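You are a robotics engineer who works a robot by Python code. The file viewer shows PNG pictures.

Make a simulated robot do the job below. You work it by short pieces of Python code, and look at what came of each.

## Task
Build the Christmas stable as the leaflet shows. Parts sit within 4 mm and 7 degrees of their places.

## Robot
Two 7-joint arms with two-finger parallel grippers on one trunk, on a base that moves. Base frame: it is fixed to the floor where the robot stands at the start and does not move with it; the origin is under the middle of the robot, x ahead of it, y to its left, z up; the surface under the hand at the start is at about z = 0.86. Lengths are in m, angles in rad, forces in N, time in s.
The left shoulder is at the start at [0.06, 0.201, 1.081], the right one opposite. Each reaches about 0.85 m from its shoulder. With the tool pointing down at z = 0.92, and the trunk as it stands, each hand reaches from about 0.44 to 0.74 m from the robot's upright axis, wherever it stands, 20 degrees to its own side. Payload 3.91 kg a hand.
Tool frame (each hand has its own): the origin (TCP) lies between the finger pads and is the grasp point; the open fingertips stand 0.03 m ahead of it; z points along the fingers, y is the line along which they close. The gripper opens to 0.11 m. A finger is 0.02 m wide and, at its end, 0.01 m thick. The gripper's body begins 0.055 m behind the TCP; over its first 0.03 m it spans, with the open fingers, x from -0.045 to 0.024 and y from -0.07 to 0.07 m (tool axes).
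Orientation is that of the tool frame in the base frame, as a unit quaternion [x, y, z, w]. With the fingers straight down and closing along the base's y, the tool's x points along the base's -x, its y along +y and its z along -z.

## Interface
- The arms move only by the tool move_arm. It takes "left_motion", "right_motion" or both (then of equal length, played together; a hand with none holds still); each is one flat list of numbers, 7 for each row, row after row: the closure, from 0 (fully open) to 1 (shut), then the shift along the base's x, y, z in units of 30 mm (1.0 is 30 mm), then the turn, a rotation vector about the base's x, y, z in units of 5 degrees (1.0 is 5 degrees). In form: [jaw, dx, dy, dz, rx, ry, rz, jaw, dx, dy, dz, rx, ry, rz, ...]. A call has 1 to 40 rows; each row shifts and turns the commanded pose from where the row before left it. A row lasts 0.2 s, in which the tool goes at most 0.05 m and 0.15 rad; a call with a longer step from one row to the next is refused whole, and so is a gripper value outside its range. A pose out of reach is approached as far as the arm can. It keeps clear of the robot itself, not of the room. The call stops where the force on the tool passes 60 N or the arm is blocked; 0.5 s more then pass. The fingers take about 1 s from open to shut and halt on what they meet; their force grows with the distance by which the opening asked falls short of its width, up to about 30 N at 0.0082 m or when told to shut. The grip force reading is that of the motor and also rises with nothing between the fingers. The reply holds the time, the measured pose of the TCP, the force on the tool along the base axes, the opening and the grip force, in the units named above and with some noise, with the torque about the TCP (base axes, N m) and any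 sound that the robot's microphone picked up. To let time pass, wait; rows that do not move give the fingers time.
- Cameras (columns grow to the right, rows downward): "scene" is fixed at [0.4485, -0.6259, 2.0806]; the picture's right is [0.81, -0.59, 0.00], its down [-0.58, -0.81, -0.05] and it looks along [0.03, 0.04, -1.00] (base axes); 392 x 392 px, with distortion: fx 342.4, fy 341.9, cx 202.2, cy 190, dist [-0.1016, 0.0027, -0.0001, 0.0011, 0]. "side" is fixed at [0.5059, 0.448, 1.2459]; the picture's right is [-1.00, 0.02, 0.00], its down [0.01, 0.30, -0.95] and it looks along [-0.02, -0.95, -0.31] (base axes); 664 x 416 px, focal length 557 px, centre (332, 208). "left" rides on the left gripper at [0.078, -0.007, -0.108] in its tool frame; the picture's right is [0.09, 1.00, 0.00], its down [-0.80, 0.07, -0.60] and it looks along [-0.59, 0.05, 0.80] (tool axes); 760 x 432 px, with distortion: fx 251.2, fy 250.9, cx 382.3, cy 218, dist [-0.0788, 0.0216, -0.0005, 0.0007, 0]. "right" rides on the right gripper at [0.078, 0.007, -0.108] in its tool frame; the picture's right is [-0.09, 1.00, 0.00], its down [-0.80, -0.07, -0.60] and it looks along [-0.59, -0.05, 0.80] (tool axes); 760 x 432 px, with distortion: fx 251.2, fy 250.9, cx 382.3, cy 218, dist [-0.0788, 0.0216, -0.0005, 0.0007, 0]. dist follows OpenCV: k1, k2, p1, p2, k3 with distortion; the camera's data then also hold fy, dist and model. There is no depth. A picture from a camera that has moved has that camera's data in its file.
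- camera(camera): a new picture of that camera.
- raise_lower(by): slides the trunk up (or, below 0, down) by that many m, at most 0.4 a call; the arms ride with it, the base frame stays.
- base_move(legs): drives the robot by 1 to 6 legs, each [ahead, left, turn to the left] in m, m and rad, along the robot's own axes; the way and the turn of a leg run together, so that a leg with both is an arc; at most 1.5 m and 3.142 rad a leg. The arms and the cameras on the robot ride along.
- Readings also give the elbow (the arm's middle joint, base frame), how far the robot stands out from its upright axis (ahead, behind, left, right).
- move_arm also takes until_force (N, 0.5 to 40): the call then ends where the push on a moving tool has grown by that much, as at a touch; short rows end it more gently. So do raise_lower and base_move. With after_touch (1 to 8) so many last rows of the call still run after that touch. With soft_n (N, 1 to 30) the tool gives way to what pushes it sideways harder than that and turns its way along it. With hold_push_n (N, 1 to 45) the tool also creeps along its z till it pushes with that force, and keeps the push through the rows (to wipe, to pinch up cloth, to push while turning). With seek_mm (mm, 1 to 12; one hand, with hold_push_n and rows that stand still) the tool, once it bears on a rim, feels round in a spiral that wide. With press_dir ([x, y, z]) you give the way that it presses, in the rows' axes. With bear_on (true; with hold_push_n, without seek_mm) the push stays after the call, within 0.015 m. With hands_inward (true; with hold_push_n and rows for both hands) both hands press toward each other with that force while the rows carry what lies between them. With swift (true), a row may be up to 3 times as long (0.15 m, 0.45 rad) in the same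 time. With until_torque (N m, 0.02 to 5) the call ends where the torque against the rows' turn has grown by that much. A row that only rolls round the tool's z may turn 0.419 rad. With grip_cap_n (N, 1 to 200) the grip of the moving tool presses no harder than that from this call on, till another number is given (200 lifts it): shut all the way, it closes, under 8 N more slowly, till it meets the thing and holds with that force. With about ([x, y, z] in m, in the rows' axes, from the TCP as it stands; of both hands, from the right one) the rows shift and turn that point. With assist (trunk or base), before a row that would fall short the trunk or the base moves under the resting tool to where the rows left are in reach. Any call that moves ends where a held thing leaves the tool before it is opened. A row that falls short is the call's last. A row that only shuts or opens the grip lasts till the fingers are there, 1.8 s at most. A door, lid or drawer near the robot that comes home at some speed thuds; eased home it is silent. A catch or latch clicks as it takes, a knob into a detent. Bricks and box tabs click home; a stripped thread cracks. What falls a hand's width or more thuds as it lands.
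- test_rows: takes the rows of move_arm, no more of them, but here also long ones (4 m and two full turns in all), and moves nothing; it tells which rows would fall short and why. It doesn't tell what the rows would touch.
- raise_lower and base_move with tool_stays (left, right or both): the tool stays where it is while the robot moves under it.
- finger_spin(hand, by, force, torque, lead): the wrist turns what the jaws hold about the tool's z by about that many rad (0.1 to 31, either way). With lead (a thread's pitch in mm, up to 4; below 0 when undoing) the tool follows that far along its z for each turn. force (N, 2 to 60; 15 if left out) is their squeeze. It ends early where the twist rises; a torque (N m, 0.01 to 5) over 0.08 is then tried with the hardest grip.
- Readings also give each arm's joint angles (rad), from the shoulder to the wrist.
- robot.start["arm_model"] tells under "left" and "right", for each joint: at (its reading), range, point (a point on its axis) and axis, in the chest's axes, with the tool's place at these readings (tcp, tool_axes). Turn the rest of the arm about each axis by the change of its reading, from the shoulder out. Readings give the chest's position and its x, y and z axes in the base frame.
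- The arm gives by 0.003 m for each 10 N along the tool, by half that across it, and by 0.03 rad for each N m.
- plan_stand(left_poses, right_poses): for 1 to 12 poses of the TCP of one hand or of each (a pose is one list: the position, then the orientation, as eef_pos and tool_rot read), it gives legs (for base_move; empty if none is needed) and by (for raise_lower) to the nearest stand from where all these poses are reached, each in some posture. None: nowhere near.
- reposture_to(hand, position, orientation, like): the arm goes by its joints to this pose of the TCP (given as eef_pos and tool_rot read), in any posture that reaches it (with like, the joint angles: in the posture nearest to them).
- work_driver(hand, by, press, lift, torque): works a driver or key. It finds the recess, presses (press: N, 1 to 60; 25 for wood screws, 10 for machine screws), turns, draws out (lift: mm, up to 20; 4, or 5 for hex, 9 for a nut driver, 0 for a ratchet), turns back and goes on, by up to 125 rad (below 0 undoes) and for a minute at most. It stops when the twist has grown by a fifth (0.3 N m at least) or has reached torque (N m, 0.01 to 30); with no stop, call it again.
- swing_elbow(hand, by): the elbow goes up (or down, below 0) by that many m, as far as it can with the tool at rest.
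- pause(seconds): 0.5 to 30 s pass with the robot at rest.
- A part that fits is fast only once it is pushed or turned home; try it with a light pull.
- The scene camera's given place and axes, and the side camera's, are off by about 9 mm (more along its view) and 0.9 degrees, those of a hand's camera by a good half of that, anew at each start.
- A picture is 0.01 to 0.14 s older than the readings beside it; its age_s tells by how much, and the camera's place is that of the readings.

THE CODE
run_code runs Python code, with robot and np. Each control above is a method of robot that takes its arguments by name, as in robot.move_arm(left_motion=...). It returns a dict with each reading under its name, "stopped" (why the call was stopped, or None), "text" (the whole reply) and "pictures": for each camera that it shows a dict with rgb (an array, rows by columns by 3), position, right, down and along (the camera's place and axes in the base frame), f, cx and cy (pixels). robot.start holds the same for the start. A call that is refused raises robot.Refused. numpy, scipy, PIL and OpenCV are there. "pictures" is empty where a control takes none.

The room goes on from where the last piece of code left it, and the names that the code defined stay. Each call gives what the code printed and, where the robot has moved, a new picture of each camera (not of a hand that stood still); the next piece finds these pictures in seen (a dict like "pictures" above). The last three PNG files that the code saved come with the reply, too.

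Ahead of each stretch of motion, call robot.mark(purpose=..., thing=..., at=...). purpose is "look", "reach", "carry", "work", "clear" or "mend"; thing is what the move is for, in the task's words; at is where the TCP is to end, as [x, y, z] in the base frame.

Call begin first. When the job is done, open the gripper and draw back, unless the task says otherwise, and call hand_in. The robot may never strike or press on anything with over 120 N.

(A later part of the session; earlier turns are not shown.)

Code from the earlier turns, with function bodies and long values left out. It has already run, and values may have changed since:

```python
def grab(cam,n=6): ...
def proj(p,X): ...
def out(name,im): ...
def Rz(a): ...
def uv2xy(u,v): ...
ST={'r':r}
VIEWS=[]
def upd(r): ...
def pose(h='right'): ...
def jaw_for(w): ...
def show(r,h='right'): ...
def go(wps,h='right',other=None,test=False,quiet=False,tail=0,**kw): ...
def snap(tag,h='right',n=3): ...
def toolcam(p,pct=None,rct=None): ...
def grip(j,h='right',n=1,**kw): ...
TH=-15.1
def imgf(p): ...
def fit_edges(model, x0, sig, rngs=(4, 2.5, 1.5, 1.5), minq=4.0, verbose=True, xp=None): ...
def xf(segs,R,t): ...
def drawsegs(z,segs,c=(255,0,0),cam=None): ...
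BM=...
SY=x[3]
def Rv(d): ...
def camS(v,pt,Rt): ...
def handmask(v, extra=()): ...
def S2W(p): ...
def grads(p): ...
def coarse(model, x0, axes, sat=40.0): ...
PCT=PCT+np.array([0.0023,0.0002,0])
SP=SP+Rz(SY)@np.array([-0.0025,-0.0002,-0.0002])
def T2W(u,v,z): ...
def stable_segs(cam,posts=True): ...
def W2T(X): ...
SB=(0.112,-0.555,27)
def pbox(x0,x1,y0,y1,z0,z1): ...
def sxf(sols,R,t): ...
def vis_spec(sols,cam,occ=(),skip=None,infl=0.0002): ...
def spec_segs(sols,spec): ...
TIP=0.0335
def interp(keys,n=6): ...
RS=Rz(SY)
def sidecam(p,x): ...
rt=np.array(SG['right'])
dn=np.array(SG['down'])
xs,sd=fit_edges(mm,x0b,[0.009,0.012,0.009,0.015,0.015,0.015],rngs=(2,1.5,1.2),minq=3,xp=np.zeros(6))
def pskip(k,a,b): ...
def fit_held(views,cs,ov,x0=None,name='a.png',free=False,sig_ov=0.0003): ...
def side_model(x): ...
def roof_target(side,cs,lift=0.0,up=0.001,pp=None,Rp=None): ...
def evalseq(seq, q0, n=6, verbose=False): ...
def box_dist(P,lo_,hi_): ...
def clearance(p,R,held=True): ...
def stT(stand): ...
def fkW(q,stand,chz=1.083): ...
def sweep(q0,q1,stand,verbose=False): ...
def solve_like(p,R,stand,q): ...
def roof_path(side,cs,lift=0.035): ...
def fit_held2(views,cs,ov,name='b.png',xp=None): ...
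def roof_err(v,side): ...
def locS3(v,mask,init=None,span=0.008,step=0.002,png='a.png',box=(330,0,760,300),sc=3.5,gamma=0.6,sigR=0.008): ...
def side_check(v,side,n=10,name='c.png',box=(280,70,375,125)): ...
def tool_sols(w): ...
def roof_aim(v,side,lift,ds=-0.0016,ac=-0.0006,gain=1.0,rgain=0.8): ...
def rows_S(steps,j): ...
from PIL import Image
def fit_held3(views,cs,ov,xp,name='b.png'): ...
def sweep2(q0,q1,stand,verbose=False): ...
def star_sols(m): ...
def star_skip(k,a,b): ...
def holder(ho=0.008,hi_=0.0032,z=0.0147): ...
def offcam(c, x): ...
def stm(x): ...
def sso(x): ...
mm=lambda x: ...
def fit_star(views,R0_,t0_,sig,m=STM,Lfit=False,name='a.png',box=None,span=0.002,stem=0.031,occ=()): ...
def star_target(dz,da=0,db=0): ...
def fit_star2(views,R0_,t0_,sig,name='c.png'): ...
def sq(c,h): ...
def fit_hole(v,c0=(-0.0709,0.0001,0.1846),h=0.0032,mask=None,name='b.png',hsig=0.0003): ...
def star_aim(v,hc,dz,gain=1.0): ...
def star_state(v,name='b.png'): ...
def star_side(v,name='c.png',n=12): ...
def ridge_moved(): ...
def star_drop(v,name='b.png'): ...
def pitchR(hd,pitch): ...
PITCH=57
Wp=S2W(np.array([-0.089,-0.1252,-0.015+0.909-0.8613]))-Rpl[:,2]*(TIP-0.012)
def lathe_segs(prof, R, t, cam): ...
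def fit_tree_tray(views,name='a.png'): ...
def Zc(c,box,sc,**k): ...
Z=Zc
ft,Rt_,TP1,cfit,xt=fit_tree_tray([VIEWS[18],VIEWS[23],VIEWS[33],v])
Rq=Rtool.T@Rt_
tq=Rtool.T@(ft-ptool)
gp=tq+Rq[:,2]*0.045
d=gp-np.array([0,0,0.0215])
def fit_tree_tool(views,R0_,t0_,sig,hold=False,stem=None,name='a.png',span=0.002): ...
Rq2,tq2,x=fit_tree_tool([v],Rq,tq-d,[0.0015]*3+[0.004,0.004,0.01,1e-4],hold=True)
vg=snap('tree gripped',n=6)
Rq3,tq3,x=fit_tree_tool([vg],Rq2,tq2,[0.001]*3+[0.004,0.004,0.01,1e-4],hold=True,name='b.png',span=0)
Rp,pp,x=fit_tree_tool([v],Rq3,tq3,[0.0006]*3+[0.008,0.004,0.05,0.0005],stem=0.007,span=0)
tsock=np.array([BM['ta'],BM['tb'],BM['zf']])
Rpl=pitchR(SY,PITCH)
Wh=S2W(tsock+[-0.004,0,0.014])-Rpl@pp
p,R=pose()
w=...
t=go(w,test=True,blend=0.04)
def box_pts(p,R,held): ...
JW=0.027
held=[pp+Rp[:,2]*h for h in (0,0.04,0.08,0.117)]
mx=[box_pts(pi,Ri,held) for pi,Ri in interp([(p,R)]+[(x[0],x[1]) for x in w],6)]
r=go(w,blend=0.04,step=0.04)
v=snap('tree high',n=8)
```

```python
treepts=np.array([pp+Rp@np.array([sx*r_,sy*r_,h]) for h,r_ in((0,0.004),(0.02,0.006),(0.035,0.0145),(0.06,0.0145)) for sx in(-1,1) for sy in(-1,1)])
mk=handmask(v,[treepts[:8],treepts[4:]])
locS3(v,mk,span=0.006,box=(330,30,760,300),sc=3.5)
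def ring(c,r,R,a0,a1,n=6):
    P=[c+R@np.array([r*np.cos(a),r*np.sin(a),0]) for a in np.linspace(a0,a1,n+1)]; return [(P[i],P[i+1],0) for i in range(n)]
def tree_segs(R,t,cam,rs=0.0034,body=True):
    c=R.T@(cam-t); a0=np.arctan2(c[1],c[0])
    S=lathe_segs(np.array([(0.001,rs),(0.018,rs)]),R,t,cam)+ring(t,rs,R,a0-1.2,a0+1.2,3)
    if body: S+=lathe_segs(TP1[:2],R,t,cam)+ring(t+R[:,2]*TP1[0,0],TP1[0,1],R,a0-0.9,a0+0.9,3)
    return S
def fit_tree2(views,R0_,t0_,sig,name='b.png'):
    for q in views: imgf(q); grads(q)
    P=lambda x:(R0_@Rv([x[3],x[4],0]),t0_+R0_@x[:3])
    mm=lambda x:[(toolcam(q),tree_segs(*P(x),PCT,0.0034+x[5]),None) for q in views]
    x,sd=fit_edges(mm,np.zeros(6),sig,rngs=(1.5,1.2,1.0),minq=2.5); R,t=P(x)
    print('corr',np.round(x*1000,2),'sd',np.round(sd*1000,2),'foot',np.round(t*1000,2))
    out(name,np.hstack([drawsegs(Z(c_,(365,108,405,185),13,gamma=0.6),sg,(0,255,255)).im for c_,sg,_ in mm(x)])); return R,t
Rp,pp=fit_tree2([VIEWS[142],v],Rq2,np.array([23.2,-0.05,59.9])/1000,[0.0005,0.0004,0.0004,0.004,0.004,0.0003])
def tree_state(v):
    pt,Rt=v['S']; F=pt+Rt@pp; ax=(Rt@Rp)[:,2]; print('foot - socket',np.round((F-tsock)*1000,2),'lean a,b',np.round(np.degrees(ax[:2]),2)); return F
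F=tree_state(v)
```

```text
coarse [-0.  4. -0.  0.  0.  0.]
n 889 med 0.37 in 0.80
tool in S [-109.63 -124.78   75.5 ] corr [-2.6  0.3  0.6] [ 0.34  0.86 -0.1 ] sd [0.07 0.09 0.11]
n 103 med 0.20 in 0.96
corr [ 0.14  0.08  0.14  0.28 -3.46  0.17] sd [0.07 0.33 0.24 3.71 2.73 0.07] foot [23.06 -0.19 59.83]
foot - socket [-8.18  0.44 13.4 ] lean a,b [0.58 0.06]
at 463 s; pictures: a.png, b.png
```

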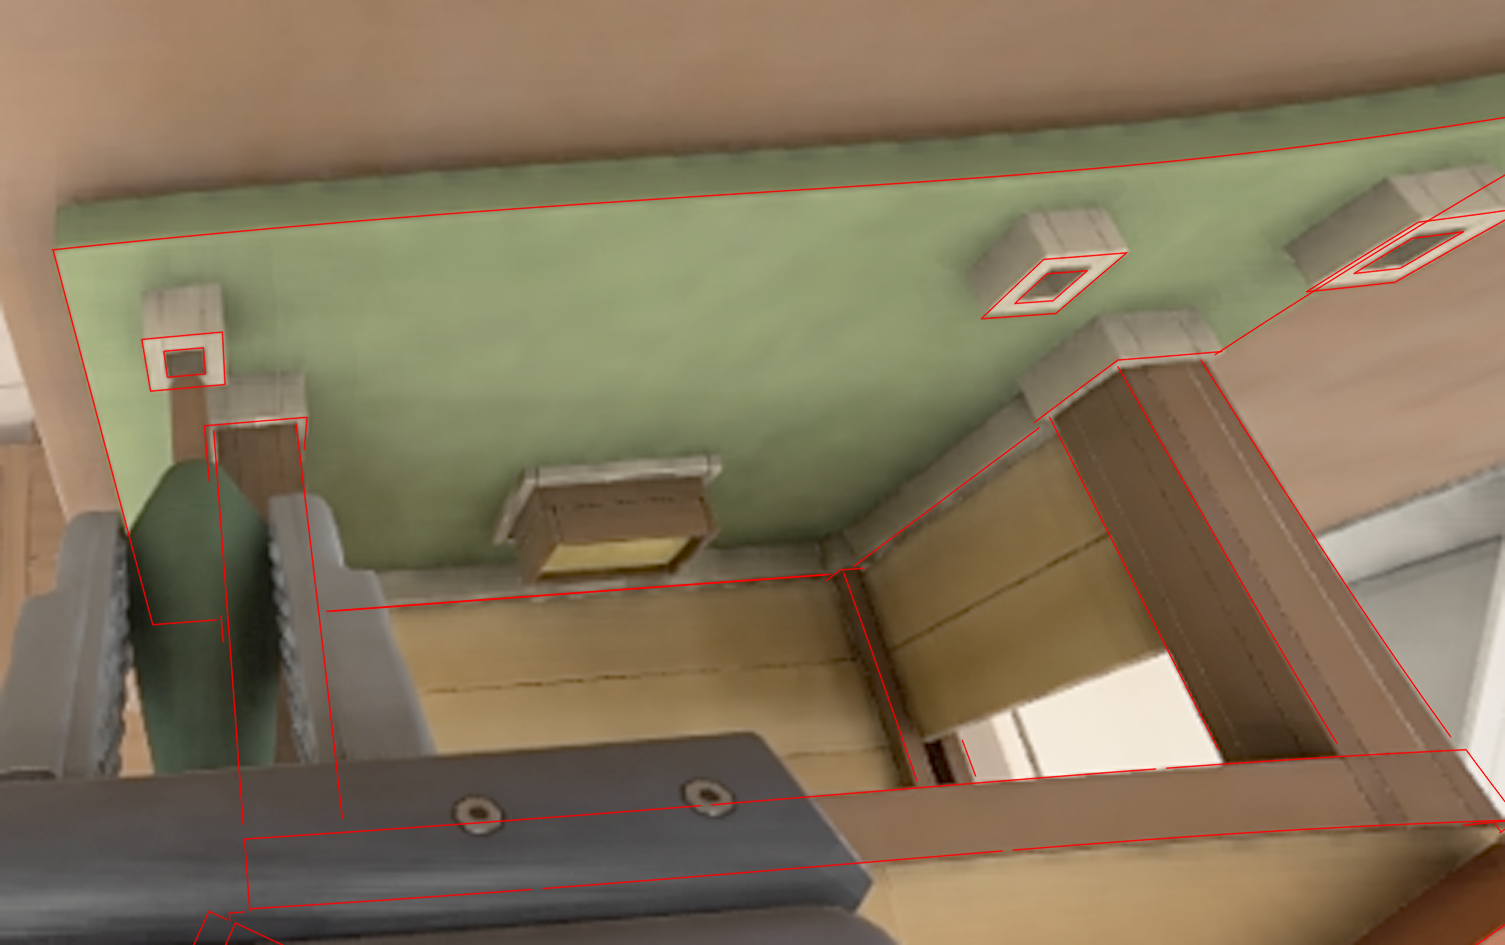

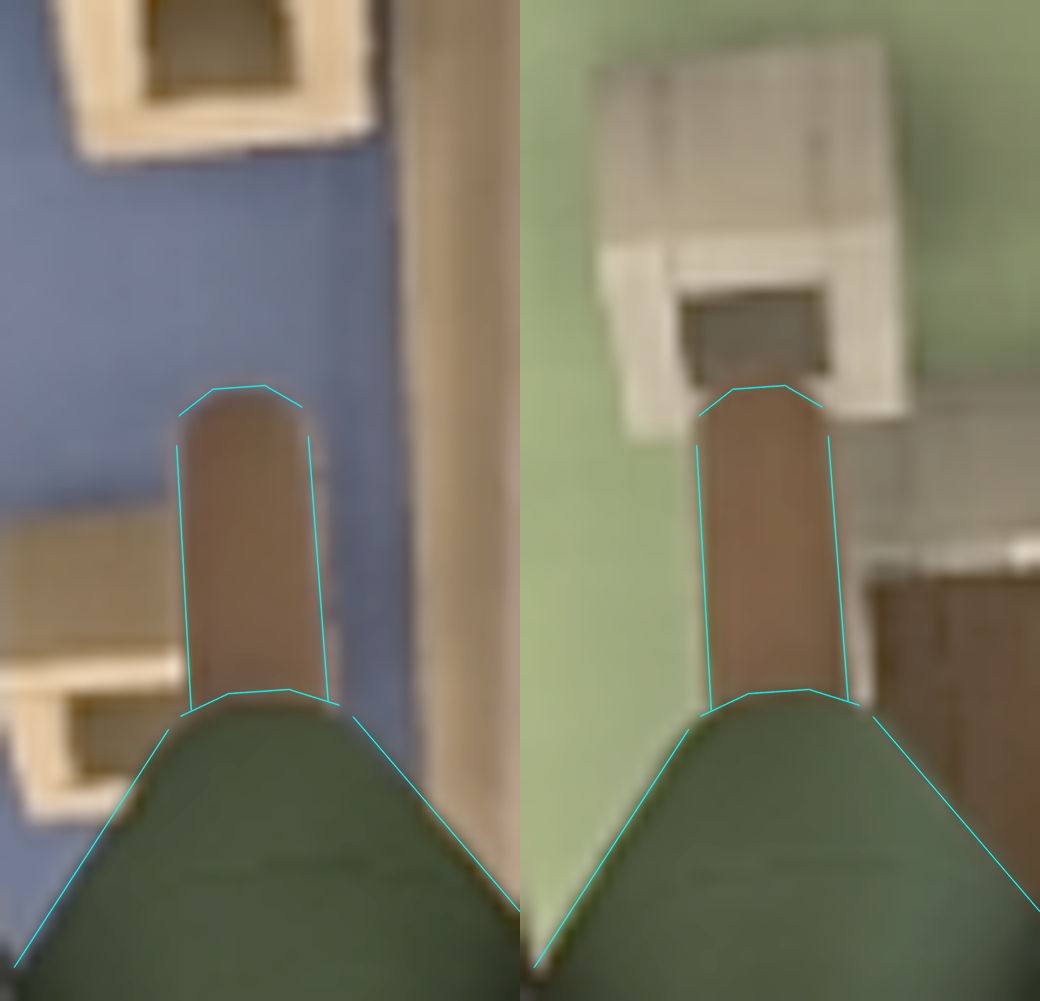

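```python
d=tsock+[0,0,0.003]-F; p,R=pose()
r=go([(p+RS@(d*[0.9,1,0.45]),None,None),(p+RS@d,None,None)],step=0.005,tail=1,blend=0.002,until_force=4)
x=v['dS']; v=snap('tree hover',n=8)
locS3(v,mk,init=x,span=0.002,step=0.001,png=None)
F=tree_state(v)
def tree_look(v,name='b.png'):
    cm=camS(v,*v['S']); pt,Rt=v['S']; bx=(362,112,408,180)
    z=drawsegs(Z(cm,bx,14,gamma=0.6),sq(tsock,BM['fi'])+sq(tsock,BM['fo'])); drawsegs(z,tree_segs(Rt@Rp,pt+Rt@pp,cm['position'] if False else pt+Rt@PCT,0.0035),(0,255,255))
    out(name,np.hstack([z.im,Z(cm,bx,14,gamma=0.6).im]))
def side_look(segsS,bx,name='c.png',sc=18,n=14):
    s=grab('side',n); s.pop('all'); imgf(s); grads(s); s0=sidecam(s,xs); cam=RS.T@(s0['position']-SP)
    Sg=xf(stable_segs(cam),RS,SP)
    mm=lambda x:[(sidecam(s0,np.r_[0,0,0,rt*x[0]+dn*x[1]]),Sg,None)]
    x,sd=fit_edges(mm,[0,0],[0.002,0.002],rngs=(1.5,1.2),minq=3); s1=mm(x)[0][0]
    z=drawsegs(Z(s1,bx,sc,gamma=0.7),Sg); drawsegs(z,xf(segsS(cam),RS,SP),(0,255,255))
    out(name,np.hstack([z.im,Z(s1,bx,sc,gamma=0.7).im])); return s1,cam
tree_look(v); pt,Rt=v['S']
s1,cam=side_look(lambda cam:lathe_segs(np.r_[[(0,0.0035),(0.02,0.0035)],TP1],Rt@Rp,pt+Rt@pp,cam),(345,108,380,172))
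```

```text
right t 464.7 stop None pos [ 0.3887 -1.078   0.9515] yaw -12.63 tilt [ -7.43 -32.25] F [0.1, -0.2, 0.1] T [0.01, 0.01, 0.04] w 0.0263 g 30.4
   >> right joints allow a turn about the tool's z of: [4.887, -3.316]
view 144 tree hover cam in tool [ 0.076   0.0066 -0.1073]
coarse [-2.6  0.3 -0.4  5.9 15.  -1.7]
n 760 med 0.36 in 0.77
tool in S [-100.88 -125.9    65.96] corr [-3.4  0.5 -0.1] [ 0.22  0.94 -0.29] sd [0.06 0.08 0.09]
foot - socket [ 0.47 -0.85  3.84] lean a,b [0.67 0.18]
n 570 med 0.33 in 0.79
at 465 s; pictures: scene, right, side, b.png, c.png
```

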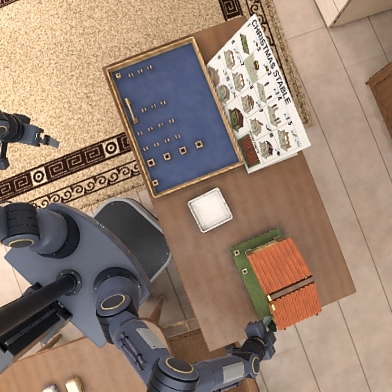

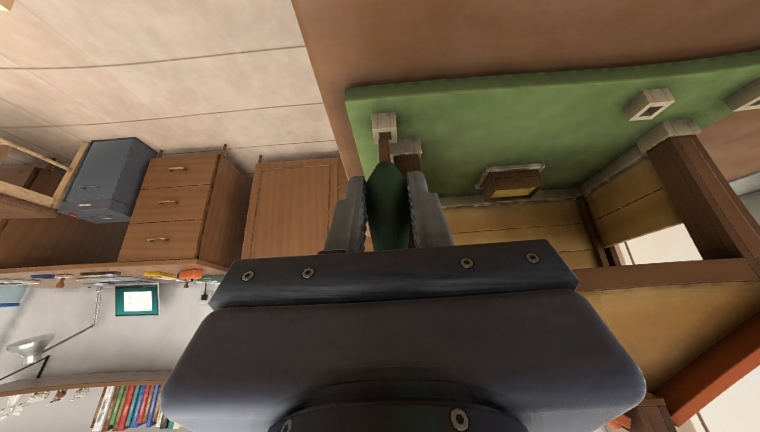

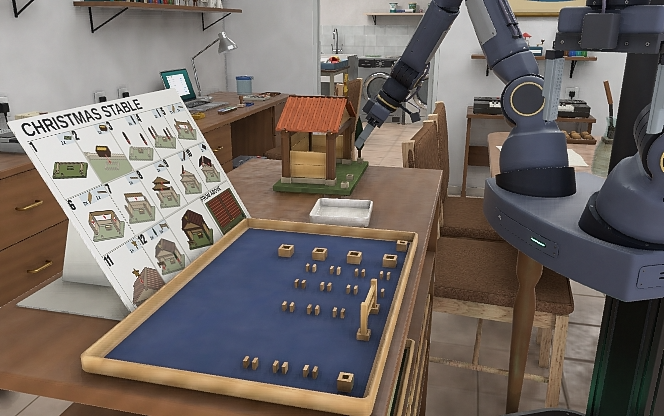

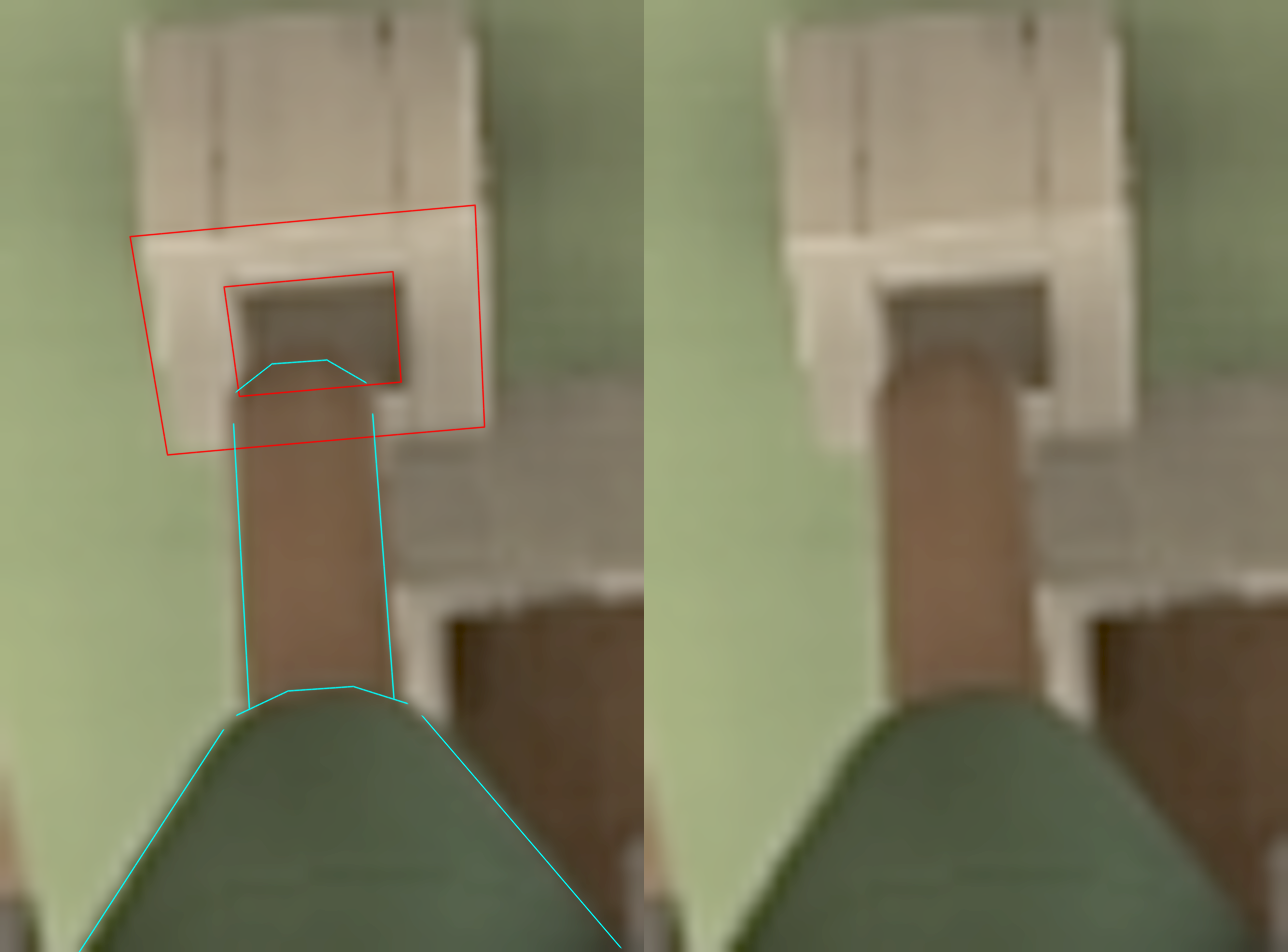

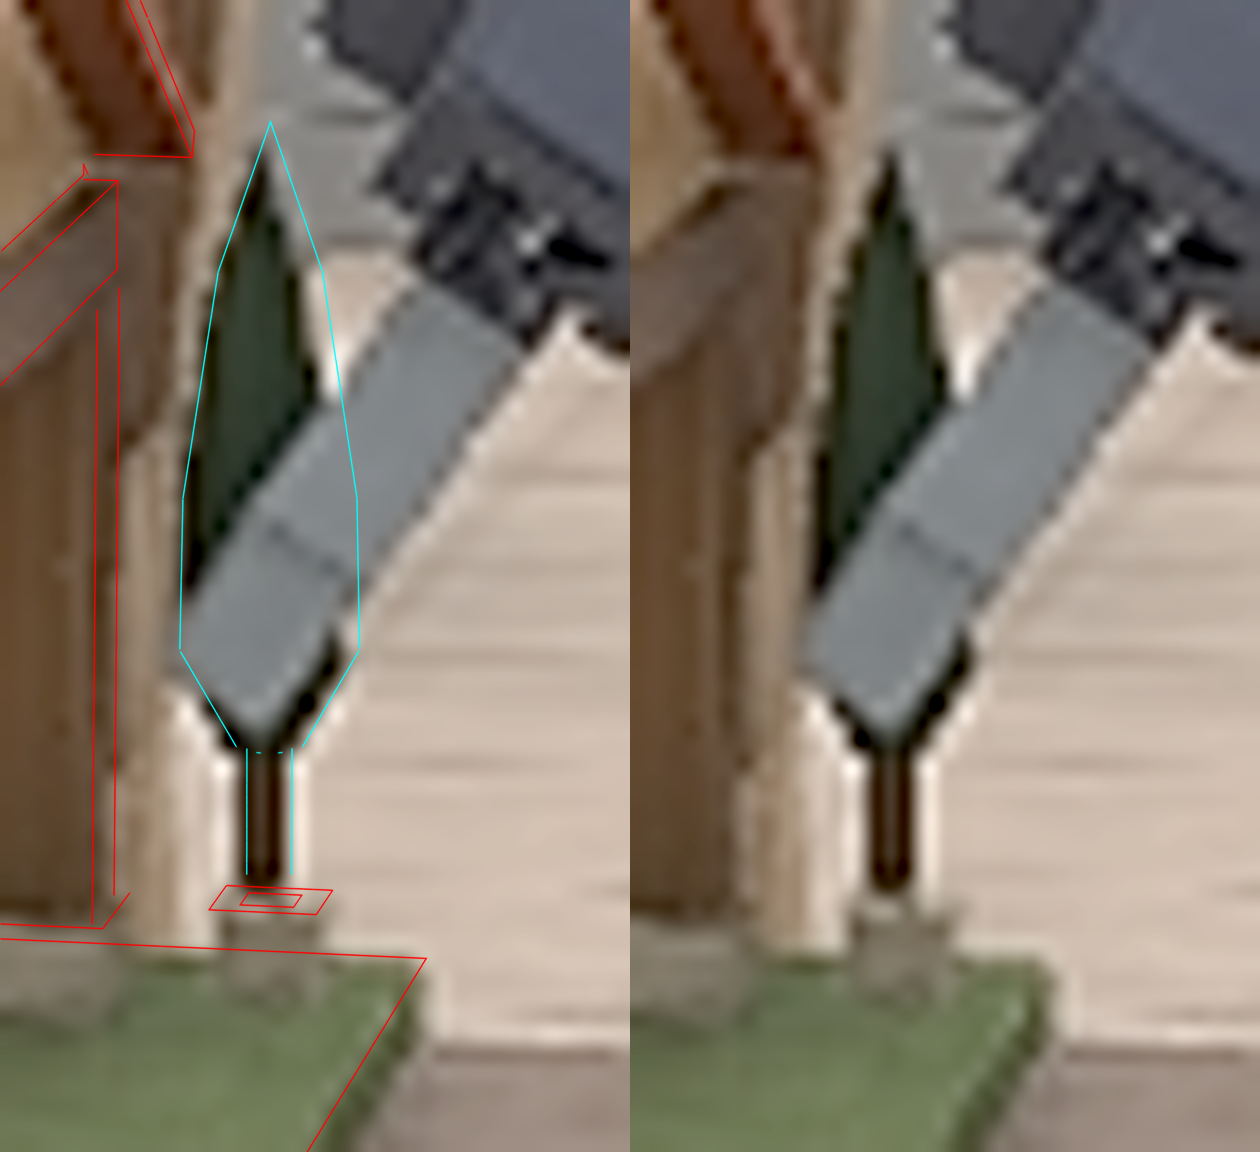

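```python
for xmax in (760,690,620):
    m2=mk.copy(); m2[:,xmax:]=0
    for q in (VIEWS[143],v):
        q2=dict(q); x=np.array(q['dS'])
        for it in range(2): locS3(q2,m2,init=x,span=0,png=None); x=q2['dS']
        tree_state(q2)
# side camera: stem against socket, each with its own shift
pt,Rt=v['S']
sk=[pbox(tsock[0]-BM['fo'],tsock[0]+BM['fo'],tsock[1]-BM['fo'],tsock[1]+BM['fo'],BM['zp'],BM['zf'])]
sgs=spec_segs(sk,vis_spec(sk,cam)); stem=lathe_segs(np.array([(0.002,0.0035),(0.018,0.0035)]),Rt@Rp,pt+Rt@pp,cam)
for nm,sg in (('socket',sgs),('stem',stem),('tree',stem+lathe_segs(TP1[2:],Rt@Rp,pt+Rt@pp,cam)[2:])):
    mm=lambda y:[(s1,xf(sg,RS,SP+RS@np.array([y[0],0,y[1]])),None)]
    y,sd=fit_edges(mm,[0,0],[0.003,0.002],rngs=(1.0,0.8,0.8),minq=2); print(nm,np.round(y*1000,2),np.round(sd*1000,2))
g_=s1['rgb'].astype(float).mean(2); np.set_printoptions(linewidth=200); print(np.round(g_[150:166,352:368]).astype(int))
print(proj(s1,S2W(tsock)),proj(s1,S2W(pt+Rt@pp)))
```

```text
n 881 med 0.37 in 0.80
tool in S [-109.64 -124.79   75.52] corr [-2.6  0.3  0.7] [ 0.33  0.87 -0.1 ] sd [0.07 0.08 0.11]
n 881 med 0.37 in 0.80
tool in S [-109.64 -124.79   75.52] corr [-2.6  0.3  0.7] [ 0.33  0.87 -0.1 ] sd [0.07 0.08 0.11]
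foot - socket [-8.2   0.42 13.42] lean a,b [0.58 0.07]
n 760 med 0.36 in 0.77
tool in S [-100.88 -125.9    65.96] corr [-3.4  0.5 -0.1] [ 0.22  0.94 -0.29] sd [0.06 0.08 0.09]
n 760 med 0.36 in 0.77
tool in S [-100.88 -125.9    65.96] corr [-3.4  0.5 -0.1] [ 0.22  0.94 -0.29] sd [0.06 0.08 0.09]
foot - socket [ 0.47 -0.85  3.84] lean a,b [0.67 0.18]
n 591 med 0.32 in 0.82
tool in S [-109.75 -124.83   75.48] corr [-2.7  0.2  0.6] [ 0.26  0.74 -0.12] sd [0.08 0.09 0.11]
n 591 med 0.32 in 0.82
tool in S [-109.75 -124.83   75.48] corr [-2.7  0.2  0.6] [ 0.26  0.74 -0.12] sd [0.08 0.09 0.11]
foot - socket [-8.17  0.3  13.41] lean a,b [0.46 0.13]
n 517 med 0.35 in 0.75
tool in S [-101.05 -125.8    66.12] corr [-3.5  0.6  0.1] [ 0.17  0.94 -0.38] sd [0.07 0.09 0.1 ]
n 517 med 0.35 in 0.75
tool in S [-101.05 -125.8    66.12] corr [-3.5  0.6  0.1] [ 0.17  0.94 -0.38] sd [0.07 0.09 0.1 ]
foot - socket [ 0.3  -0.83  4.  ] lean a,b [0.67 0.23]
n 339 med 0.29 in 0.90
tool in S [-108.94 -125.     74.18] corr [-1.9  0.1 -0.7] [0.25 0.34 0.1 ] sd [0.2  0.14 0.2 ]
n 339 med 0.29 in 0.90
tool in S [-108.94 -125.     74.18] corr [-1.9  0.1 -0.7] [0.25 0.34 0.1 ] sd [0.2  0.14 0.2 ]
foot - socket [-6.92  0.18 12.19] lean a,b [0.06 0.14]
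n 330 med 0.30 in 0.81
tool in S [ -99.78 -126.57   64.44] corr [-2.3 -0.1 -1.6] [0.33 0.6  0.16] sd [0.18 0.12 0.18]
n 330 med 0.28 in 0.82
tool in S [ -99.8  -126.57   64.45] corr [-2.3 -0.1 -1.6] [0.33 0.6  0.15] sd [0.18 0.12 0.18]
foot - socket [ 1.93 -1.3   2.41] lean a,b [0.32 0.07]
n 14 med 0.21 in 1.00
socket [-1.14 -0.54] [0.6 0.8]
n 4 med 0.23 in 1.00
stem [ 1.13 -0.01] [0.84 2.  ]
n 12 med 0.15 in 1.00
tree [ 1.6  -1.65] [0.5  1.34]
[[ 98 102 143 180 186 229  35  30  25 215 173 161 158 155 153 152]
 [ 88 105 145 179 166 197  25  33  21 207 171 169 170 171 172 172]
 [ 99 111 129 178 159 181  23  31  21 206 171 166 168 165 164 163]
 [ 81 108 133 174 163 198  26  31  22 213 176 172 172 171 169 168]
 [ 79 109 127 162 173 208  28  28  23 210 175 171 173 172 172 171]
 [ 83 115 113 166 172 196  27  28  22 204 172 169 170 168 168 171]
 [ 84 105 112 171 174 188  23  12  20 194 161 157 157 156 157 158]
 [ 89 106 112 181 176 141  61  26  71 168 153 158 168 168 169 168]
 [ 84 107 111 177 157  98 119 118  73 130 119 128 163 162 164 166]
 [ 91 101 116 162 164  57  72  79  77  72  75 140 163 159 160 162]
 [ 76 104 115 148 153  68  77  80  78  78  89 150 172 173 176 176]
 [ 60  57  48  54  68  66  83  87  84  80  84  71  97  91  96  99]
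 [ 62  62  63  65  82  70  78  79  65  71  90  78  67  65  72  70]
 [ 56  59  64  67  70  66  59  57  69  62  83  67  73  76  85  55]
 [ 63  66  66  66  67  67  68  66  61  70  72  70  68  73  96  39]
 [ 63  63  63  62  65  66  68  68  74  74  74  70  67  85  50  45]]
[359.5608 157.5027] [359.4611 156.0863]
at 465 s; pictures: none, as the robot has not moved
```

```python
mk[:,620:]=0
r=upd(robot.move_arm(right_motion=rows_S([[-0.0011,0.0007,0],[-0.0007,0.0004,-0.0006],[0,0,0]],1.0))); show(r)
x=np.r_[-0.0023,-0.0001,-0.0016,np.radians([0.33,0.6,0.15])]; v=snap('tree hover2',n=8)
locS3(v,mk,init=x,span=0.001,step=0.001,png=None); locS3(v,mk,init=v['dS'],span=0,png=None)
F=tree_state(v); tree_look(v); pt,Rt=v['S']
s1,cam=side_look(lambda cam:lathe_segs(np.r_[[(0,0.0035),(0.02,0.0035)],TP1],Rt@Rp,pt+Rt@pp,cam),(345,135,380,172))
g_=s1['rgb'].astype(float).mean(2); print(np.round(g_[152:163,354:366]).astype(int))
```

```text
right t 465.4 stop None pos [ 0.3883 -1.0761  0.9504] yaw -12.63 tilt [ -7.43 -32.25] F [-1.0, 0.8, 0.1] T [0.0, 0.01, 0.0] w 0.0263 g 30.0
   >> right joints allow a turn about the tool's z of: [4.887, -3.316]
view 145 tree hover2 cam in tool [ 0.0778  0.0062 -0.1092]
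coarse [-3.  -0.1 -1.3  5.8 10.5  2.6]
n 320 med 0.31 in 0.82
tool in S [-101.89 -124.9    63.68] corr [-2.3 -0.  -1.6] [0.33 0.54 0.19] sd [0.19 0.12 0.19]
n 320 med 0.31 in 0.83
tool in S [-101.79 -124.9    63.68] corr [-2.2 -0.  -1.6] [0.33 0.55 0.21] sd [0.19 0.12 0.19]
foot - socket [-0.03  0.36  1.65] lean a,b [0.29 0.09]
n 573 med 0.32 in 0.80
[[129 185 160 167 176  21   8  85 195 170 169 166]
 [134 180 166 177 188  22   8  88 200 175 174 172]
 [128 165 170 182 190  22   9  82 197 174 175 172]
 [112 169 170 172 180  22   9  81 192 171 169 169]
 [111 173 172 167 172  18   7  77 180 160 156 155]
 [112 182 176 133 158  16   8  60 167 156 168 166]
 [112 176 155 103 127 115  63  73 119 128 164 162]
 [116 160 162  65  80  93  96  92  78 139 163 159]
 [115 147 151  78  82  95  84  89  87 149 172 172]
 [ 54  57  68  76  89  93  93  87  85  69  98  92]
 [ 66  69  82  81  87  89  73  81  95  78  65  65]]
at 465 s; pictures: scene, side, b.png, c.png
```

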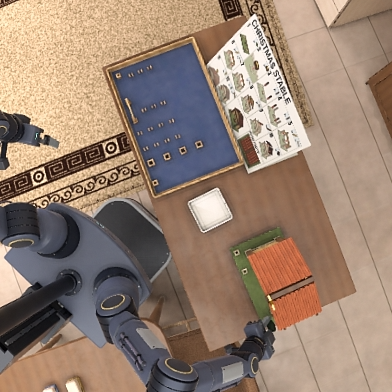

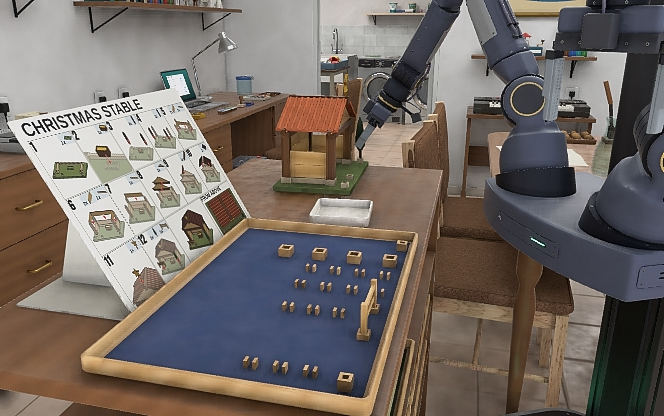

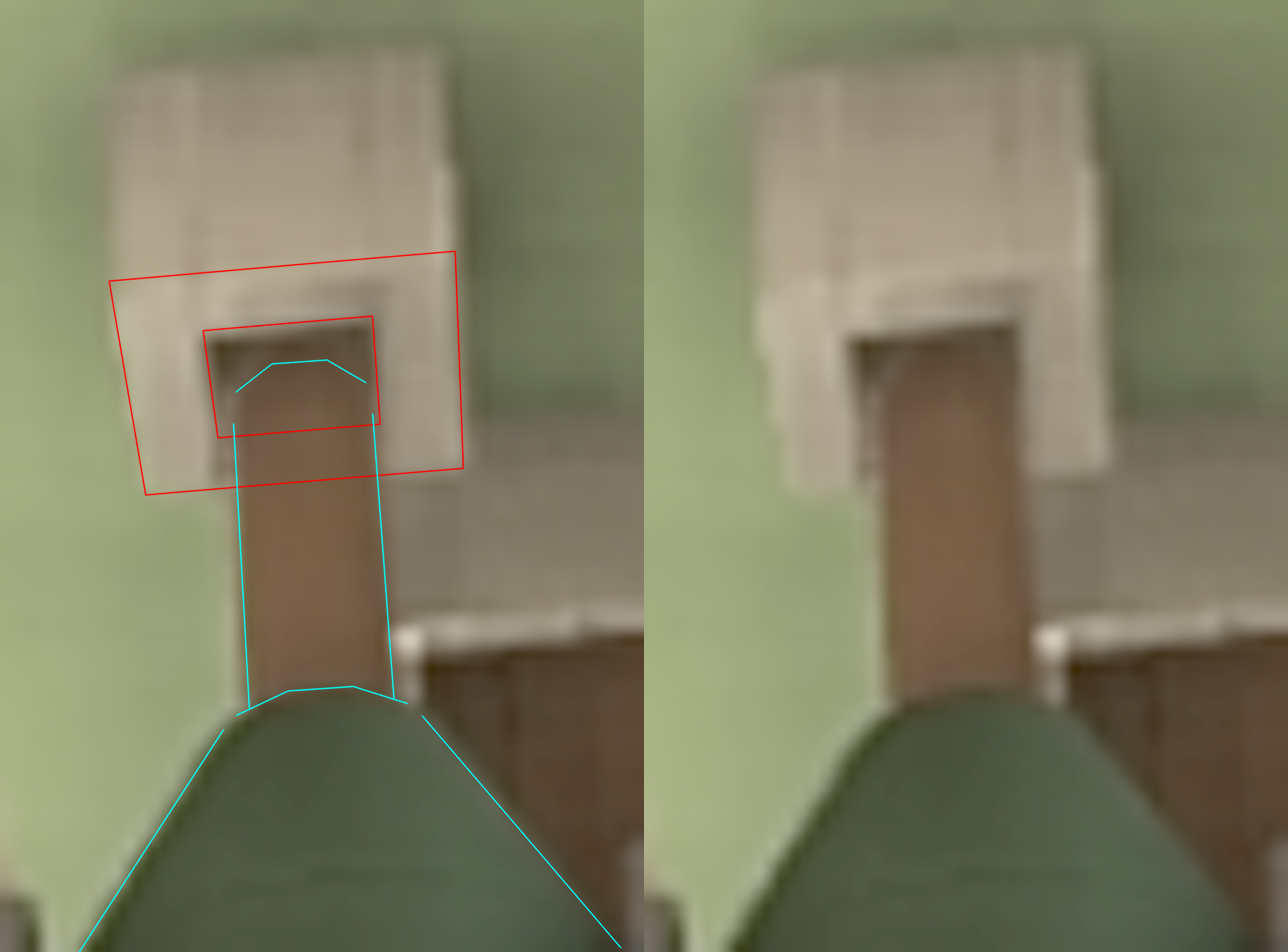

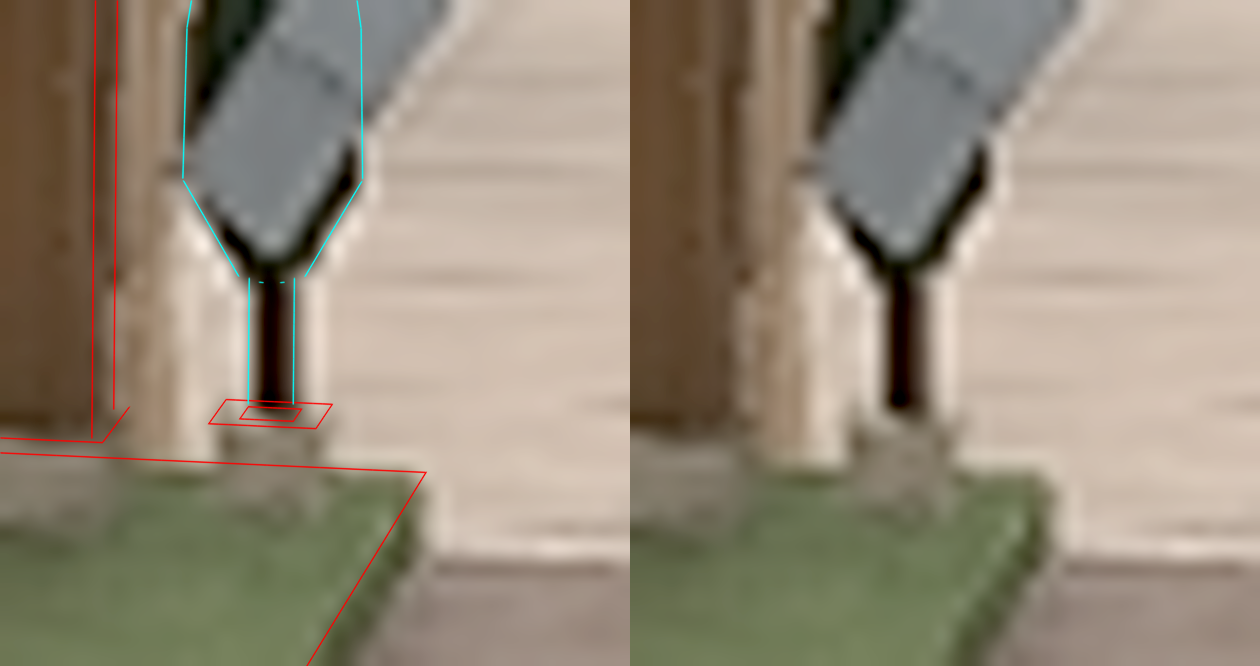

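```python
steps=[[0,-0.00025,-0.0006],[0,0,-0.0012],[0,0,-0.0015]]+[[0,0,-0.0025]]*4+[[0,0,-0.0012]]*4
r=upd(robot.move_arm(right_motion=rows_S(steps,1.0),until_force=3.5)); show(r)
x=v['dS']; v=snap('tree down',n=8)
locS3(v,mk,init=x,span=0.001,step=0.001,png=None); locS3(v,mk,init=v['dS'],span=0,png=None)
F=tree_state(v); tree_look(v)
```

```text
right t 467.8 stop stopped in row 10 (right hand): the force on the tool changed by as much as was asked; the commanded pose now lies on the row's line, as far along as the tool got pos [ 0.3883 -1.0766  0.9364] yaw -12.67 tilt [ -7.32 -32.26] F [-0.5, -0.2, -0.8] T [0.06, 0.01, 0.03] w 0.0263 g 29.8
   >> right joints allow a turn about the tool's z of: [4.887, -1.222]
   >> stopped in row 10 (right hand): the force on the tool changed by as much as was asked; the commanded pose now lies on the row's line, as far along as the tool got
view 146 tree down cam in tool [ 0.077   0.0065 -0.11  ]
coarse [-2.5 -0.4 -1.2  5.8  9.5  3.6]
n 274 med 0.34 in 0.78
tool in S [-101.72 -125.35   51.4 ] corr [-2.3 -0.1 -0.3] [0.26 1.25 0.24] sd [0.24 0.19 0.23]
n 274 med 0.34 in 0.79
tool in S [-101.69 -125.37   51.39] corr [-2.3 -0.1 -0.4] [0.27 1.26 0.25] sd [0.24 0.18 0.23]
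foot - socket [ -0.75  -0.09 -10.81] lean a,b [1.03 0.09]
at 468 s; pictures: scene, right, side, b.png
```

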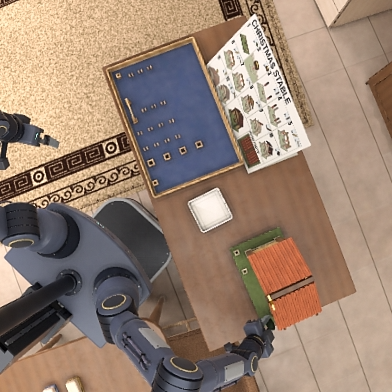

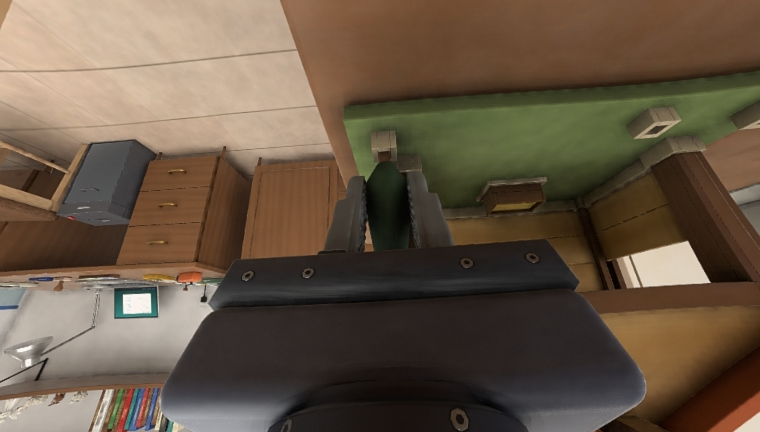

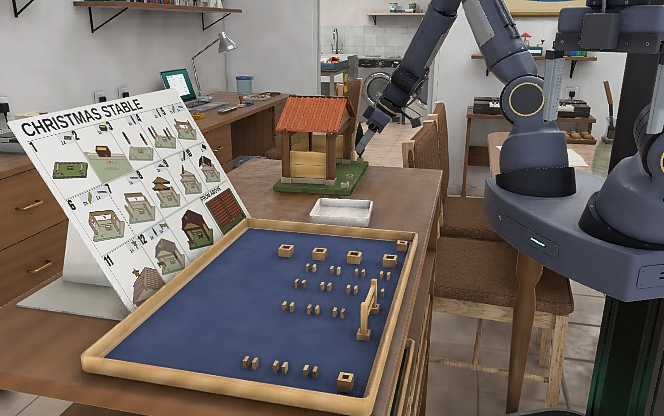

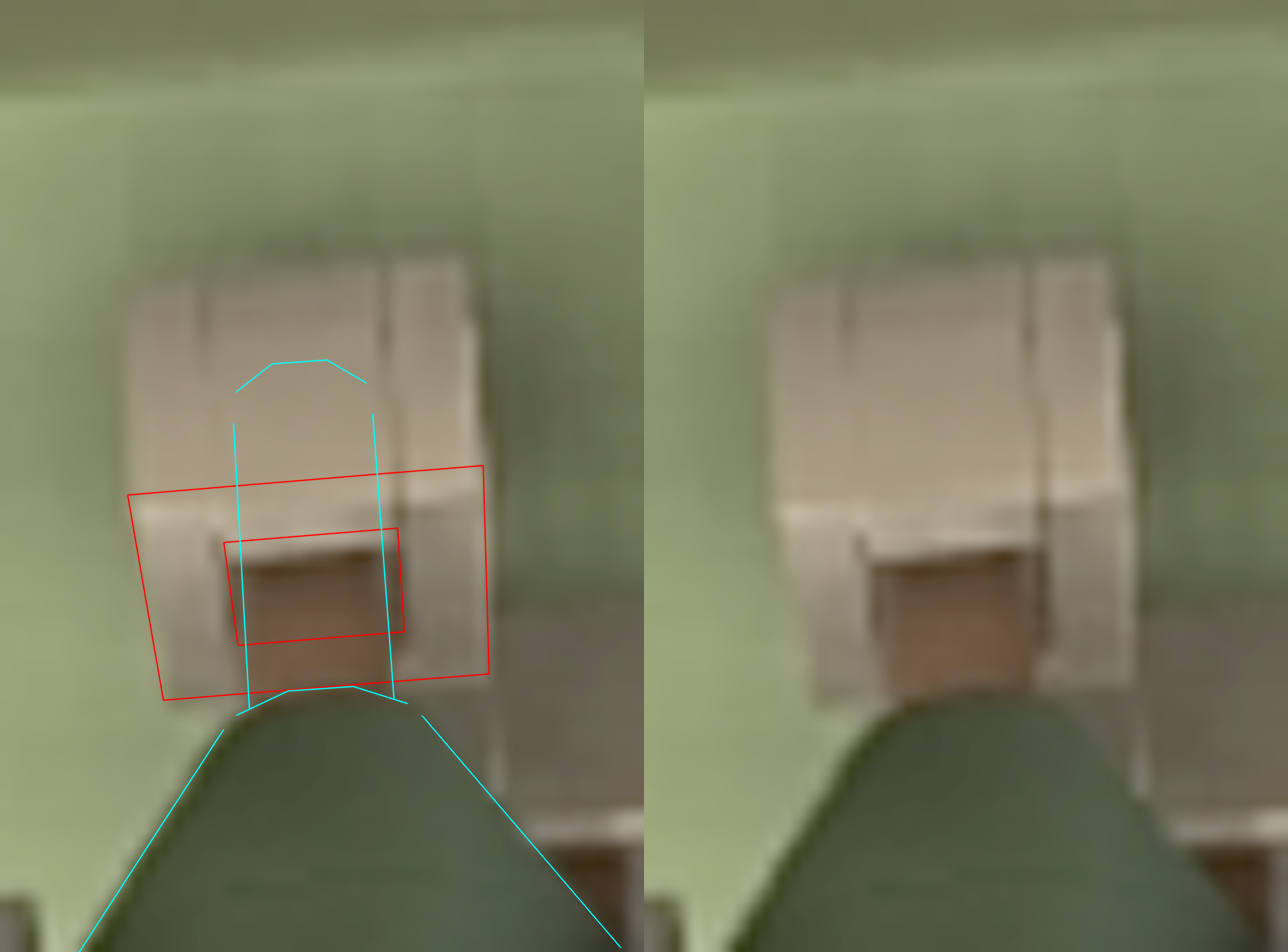

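```python
def pre(W,R,stand):
    # the pose to take now so that after driving to stand the tool is at W,R
    b=ST['r']['robot x, y, heading']; dR=Rz(np.degrees(b[2])-(stand[2]+TH)); o=np.array([*uv2xy(*stand[:2]),0])
    return np.array([b[0],b[1],0])+dR@(W-o),dR@R
Rg=pitchR(TH,PITCH); fc=T2W(0.4865,-0.09,0.896); gf=fc-Rg[:,2]*(TIP-0.009)
fs=np.array([BM['fa'],(BM['f1']+BM['f2'])/2,BM['zf']])
Wf=S2W(fs+[0,0,-0.0141+0.896-0.8613])-Rpl[:,2]*(TIP-0.009)
p,R=pose(); q0=ST['r']['right_joint angles']
for SF in [(0.0,-0.22,15),(0.0,-0.18,15),(0.0,-0.22,27),(0.02,-0.15,10),(0.0,-0.28,27)]:
    hp,hR=pre(gf-Rg[:,2]*0.085,Rg,SF)
    k1=[(p-R[:,2]*0.07,R),(T2W(0.55,-0.72,1.02),R),(hp,hR)]
    k2=[(gf,Rg),(gf+[0,0,0.05],Rg),(T2W(0.56,-0.42,0.985),Rg),(Wf-RS[:,0]*0.04+[0,0,0.04],Rpl),(Wf,Rpl)]
    e,m,d,Q=evalseq([(SB,k1),(SF,k2)],q0,n=6); print(SF,np.round(W2T(hp),3),round(e,4),np.round(m,2),round(d,2)); print(np.round(Q[[6,12,18,24,-13,-7,-1]],2))
    t=go([(a,b,None) for a,b in k1],test=True)
```

```text
(0.0, -0.22, 15) [ 0.499 -0.345  0.988] 0.0851 [0.05 0.27 0.37 0.16 1.39 1.44 1.18] 1.32
[[ 0.52  0.08 -0.69  1.98  0.79  0.47 -1.46]
 [ 1.19 -0.35  0.69  2.47 -0.11  0.2  -0.01]
 [ 1.62 -1.07  2.05  1.92  0.35  0.46  0.66]
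 [ 1.84 -1.17  2.19  1.84  0.37  0.32  0.64]
 [ 2.2  -0.94  1.57  2.08  1.44  0.55 -1.17]
 [ 1.25  0.57  0.52  1.37 -0.19  0.56 -0.66]
 [ 1.1   0.7   0.38  1.23 -0.16  0.53 -0.67]]
19 rows: every row is in reach
(0.0, -0.18, 15) [ 0.507 -0.384  0.988] 0.0937 [0.05 0.33 0.38 0.16 1.36 1.31 1.18] 0.92
[[ 0.52  0.08 -0.69  1.98  0.79  0.47 -1.46]
 [ 1.19 -0.35  0.69  2.47 -0.11  0.2  -0.01]
 [ 1.62 -0.99  2.02  2.04  0.36  0.38  0.57]
 [ 1.86 -1.11  2.17  1.96  0.46  0.23  0.47]
 [ 2.2  -0.76  1.57  2.11  1.3   0.43 -1.18]
 [ 1.45  0.71  0.85  1.23 -0.51  0.69 -0.53]
 [ 1.27  0.81  0.67  1.09 -0.44  0.66 -0.58]]
18 rows: every row is in reach
(0.0, -0.22, 27) [ 0.535 -0.431  0.988] 0.0368 [0.05 0.35 0.44 0.17 1.57 1.4  1.18] 1.32
[[ 0.52  0.08 -0.69  1.98  0.79  0.47 -1.46]
 [ 1.19 -0.35  0.69  2.47 -0.11  0.2  -0.01]
 [ 1.66 -1.02  1.93  2.07  0.36  0.42  0.66]
 [ 1.92 -1.09  2.11  2.    0.36  0.24  0.65]
 [ 2.2  -0.25  1.57  2.19  0.26  0.15 -0.4 ]
 [ 1.84  0.62  0.98  1.4  -0.43  0.61 -0.57]
 [ 1.61  0.7   0.74  1.28 -0.34  0.56 -0.63]]
17 rows: every row is in reach
(0.02, -0.15, 10) [ 0.48  -0.385  0.988] 0.099 [0.05 0.36 0.34 0.15 1.32 1.3  1.18] 1.1
[[ 0.52  0.08 -0.69  1.98  0.79  0.47 -1.46]
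 [ 1.19 -0.35  0.69  2.47 -0.11  0.2  -0.01]
 [ 1.55 -0.96  2.03  2.1   0.37  0.35  0.52]
 [ 1.8  -1.08  2.2   2.03  0.52  0.18  0.37]
 [ 2.2  -0.81  1.57  2.1   1.37  0.5  -1.28]
 [ 1.27  0.69  0.65  1.17 -0.31  0.71 -0.7 ]
 [ 1.12  0.82  0.5   1.02 -0.25  0.69 -0.73]]
18 rows: every row is in reach
(0.0, -0.28, 27) [ 0.535 -0.371  0.988] 0.0427 [0.05 0.26 0.41 0.18 1.5  1.47 1.18] 1.67
[[ 0.52  0.08 -0.69  1.98  0.79  0.47 -1.46]
 [ 1.19 -0.35  0.69  2.47 -0.11  0.2  -0.01]
 [ 1.7  -1.1   2.    1.88  0.31  0.53  0.8 ]
 [ 1.91 -1.18  2.15  1.81  0.26  0.38  0.85]
 [ 2.2  -0.7   1.57  2.18  1.25  0.34 -1.04]
 [ 1.84  0.56  1.03  1.59 -0.58  0.51 -0.34]
 [ 1.58  0.63  0.77  1.47 -0.51  0.44 -0.38]]
19 rows: every row is in reach
at 468 s; pictures: scene, side
```

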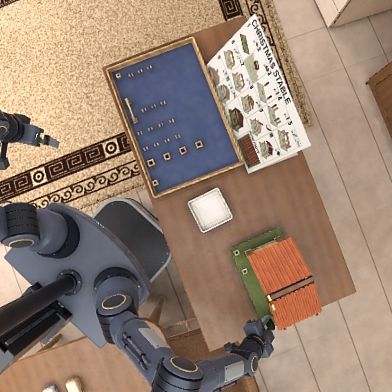

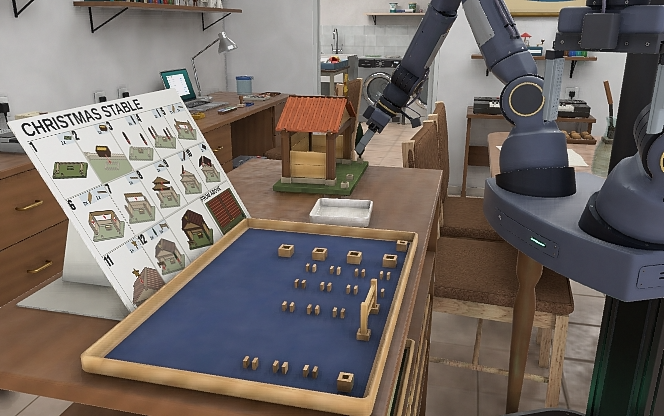

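```python
for SF in [(0.0,-0.22,27),(0.0,-0.20,15),(0.0,-0.17,27)]:
    k1=[(p-R[:,2]*0.07,R)]
    k2=[(T2W(0.59,-0.46,1.0),Rg),(T2W(0.55,-0.22,1.0),Rg),(gf-Rg[:,2]*0.07,Rg),(gf,Rg),(gf+[0,0,0.05],Rg),(T2W(0.58,-0.25,0.98),Rg),(T2W(0.61,-0.48,0.98),Rg),(Wf-RS[:,0]*0.03+[0,0,0.04],Rpl),(Wf,Rpl)]
    e,m,d,Q=evalseq([(SB,k1),(SF,k2)],q0,n=6,verbose=True); print(SF,round(e,4),np.round(m,2),round(d,2)); print(np.round(Q[7::6],2))
```

```text
start [ 0.6519 -0.9374  0.9325]
start [ 0.5052 -0.6048  0.995 ]
(0.0, -0.22, 27) 0.0001 [0.83 0.95 1.34 0.57 1.63 1.38 1.18] 0.27
[[ 0.52  0.08 -0.69  1.98  0.79  0.47 -1.46]
 [-0.13  0.23 -0.86  1.97  0.22  0.23 -0.46]
 [-1.01  0.73 -1.22  2.03  0.31  0.26  0.19]
 [-1.42  1.05 -1.18  2.04  0.39  0.39  0.64]
 [-1.17  1.11 -1.    1.98  0.34  0.21  0.67]
 [-1.25  1.   -1.08  1.96  0.21  0.34  0.73]
 [-0.75  0.64 -1.02  1.99 -0.05  0.18  0.42]
 [ 0.38  0.26 -0.36  1.9  -0.02  0.21 -0.29]
 [ 1.23  0.47  0.02  1.37  0.5   0.63 -1.19]
 [ 1.16  0.6  -0.04  1.28  0.55  0.59 -1.2 ]]
start [ 0.6519 -0.9374  0.9325]
start [ 0.4141 -0.6814  0.995 ]
(0.0, -0.2, 15) 0.0 [0.79 0.92 1.47 0.63 1.63 1.39 1.18] 0.22
[[ 0.52  0.08 -0.69  1.98  0.79  0.47 -1.46]
 [-0.24  0.4  -0.76  1.86  0.29  0.28 -0.48]
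 [-1.03  0.8  -1.08  1.9   0.33  0.3   0.16]
 [-1.46  1.06 -1.07  1.95  0.38  0.4   0.6 ]
 [-1.24  1.14 -0.92  1.88  0.32  0.24  0.64]
 [-1.29  1.03 -0.97  1.86  0.19  0.36  0.71]
 [-0.77  0.72 -0.86  1.86 -0.05  0.23  0.41]
 [ 0.16  0.41 -0.35  1.78 -0.1   0.25 -0.18]
 [ 0.99  0.57  0.08  1.27  0.25  0.62 -0.96]
 [ 0.93  0.7   0.03  1.16  0.28  0.59 -0.97]]
start [ 0.6519 -0.9374  0.9325]
start [ 0.5052 -0.5548  0.995 ]
(0.0, -0.17, 27) 0.0001 [0.83 1.04 1.28 0.46 1.63 1.23 1.18] 0.27
[[ 0.52  0.08 -0.69  1.98  0.79  0.47 -1.46]
 [ 0.13  0.21 -0.72  1.92  0.4   0.29 -0.75]
 [-0.96  0.62 -1.27  2.09  0.34  0.21  0.02]
 [-1.42  0.97 -1.24  2.18  0.48  0.3   0.44]
 [-1.12  1.02 -1.01  2.12  0.46  0.09  0.45]
 [-1.25  0.94 -1.16  2.1   0.35  0.25  0.5 ]
 [-0.67  0.55 -1.05  2.04  0.07  0.14  0.16]
 [ 0.57  0.27 -0.28  1.83  0.27  0.27 -0.68]
 [ 1.21  0.56 -0.14  1.18  0.62  0.78 -1.28]
 [ 1.17  0.69 -0.17  1.09  0.66  0.74 -1.27]]
at 468 s; pictures: none, as the robot has not moved
```

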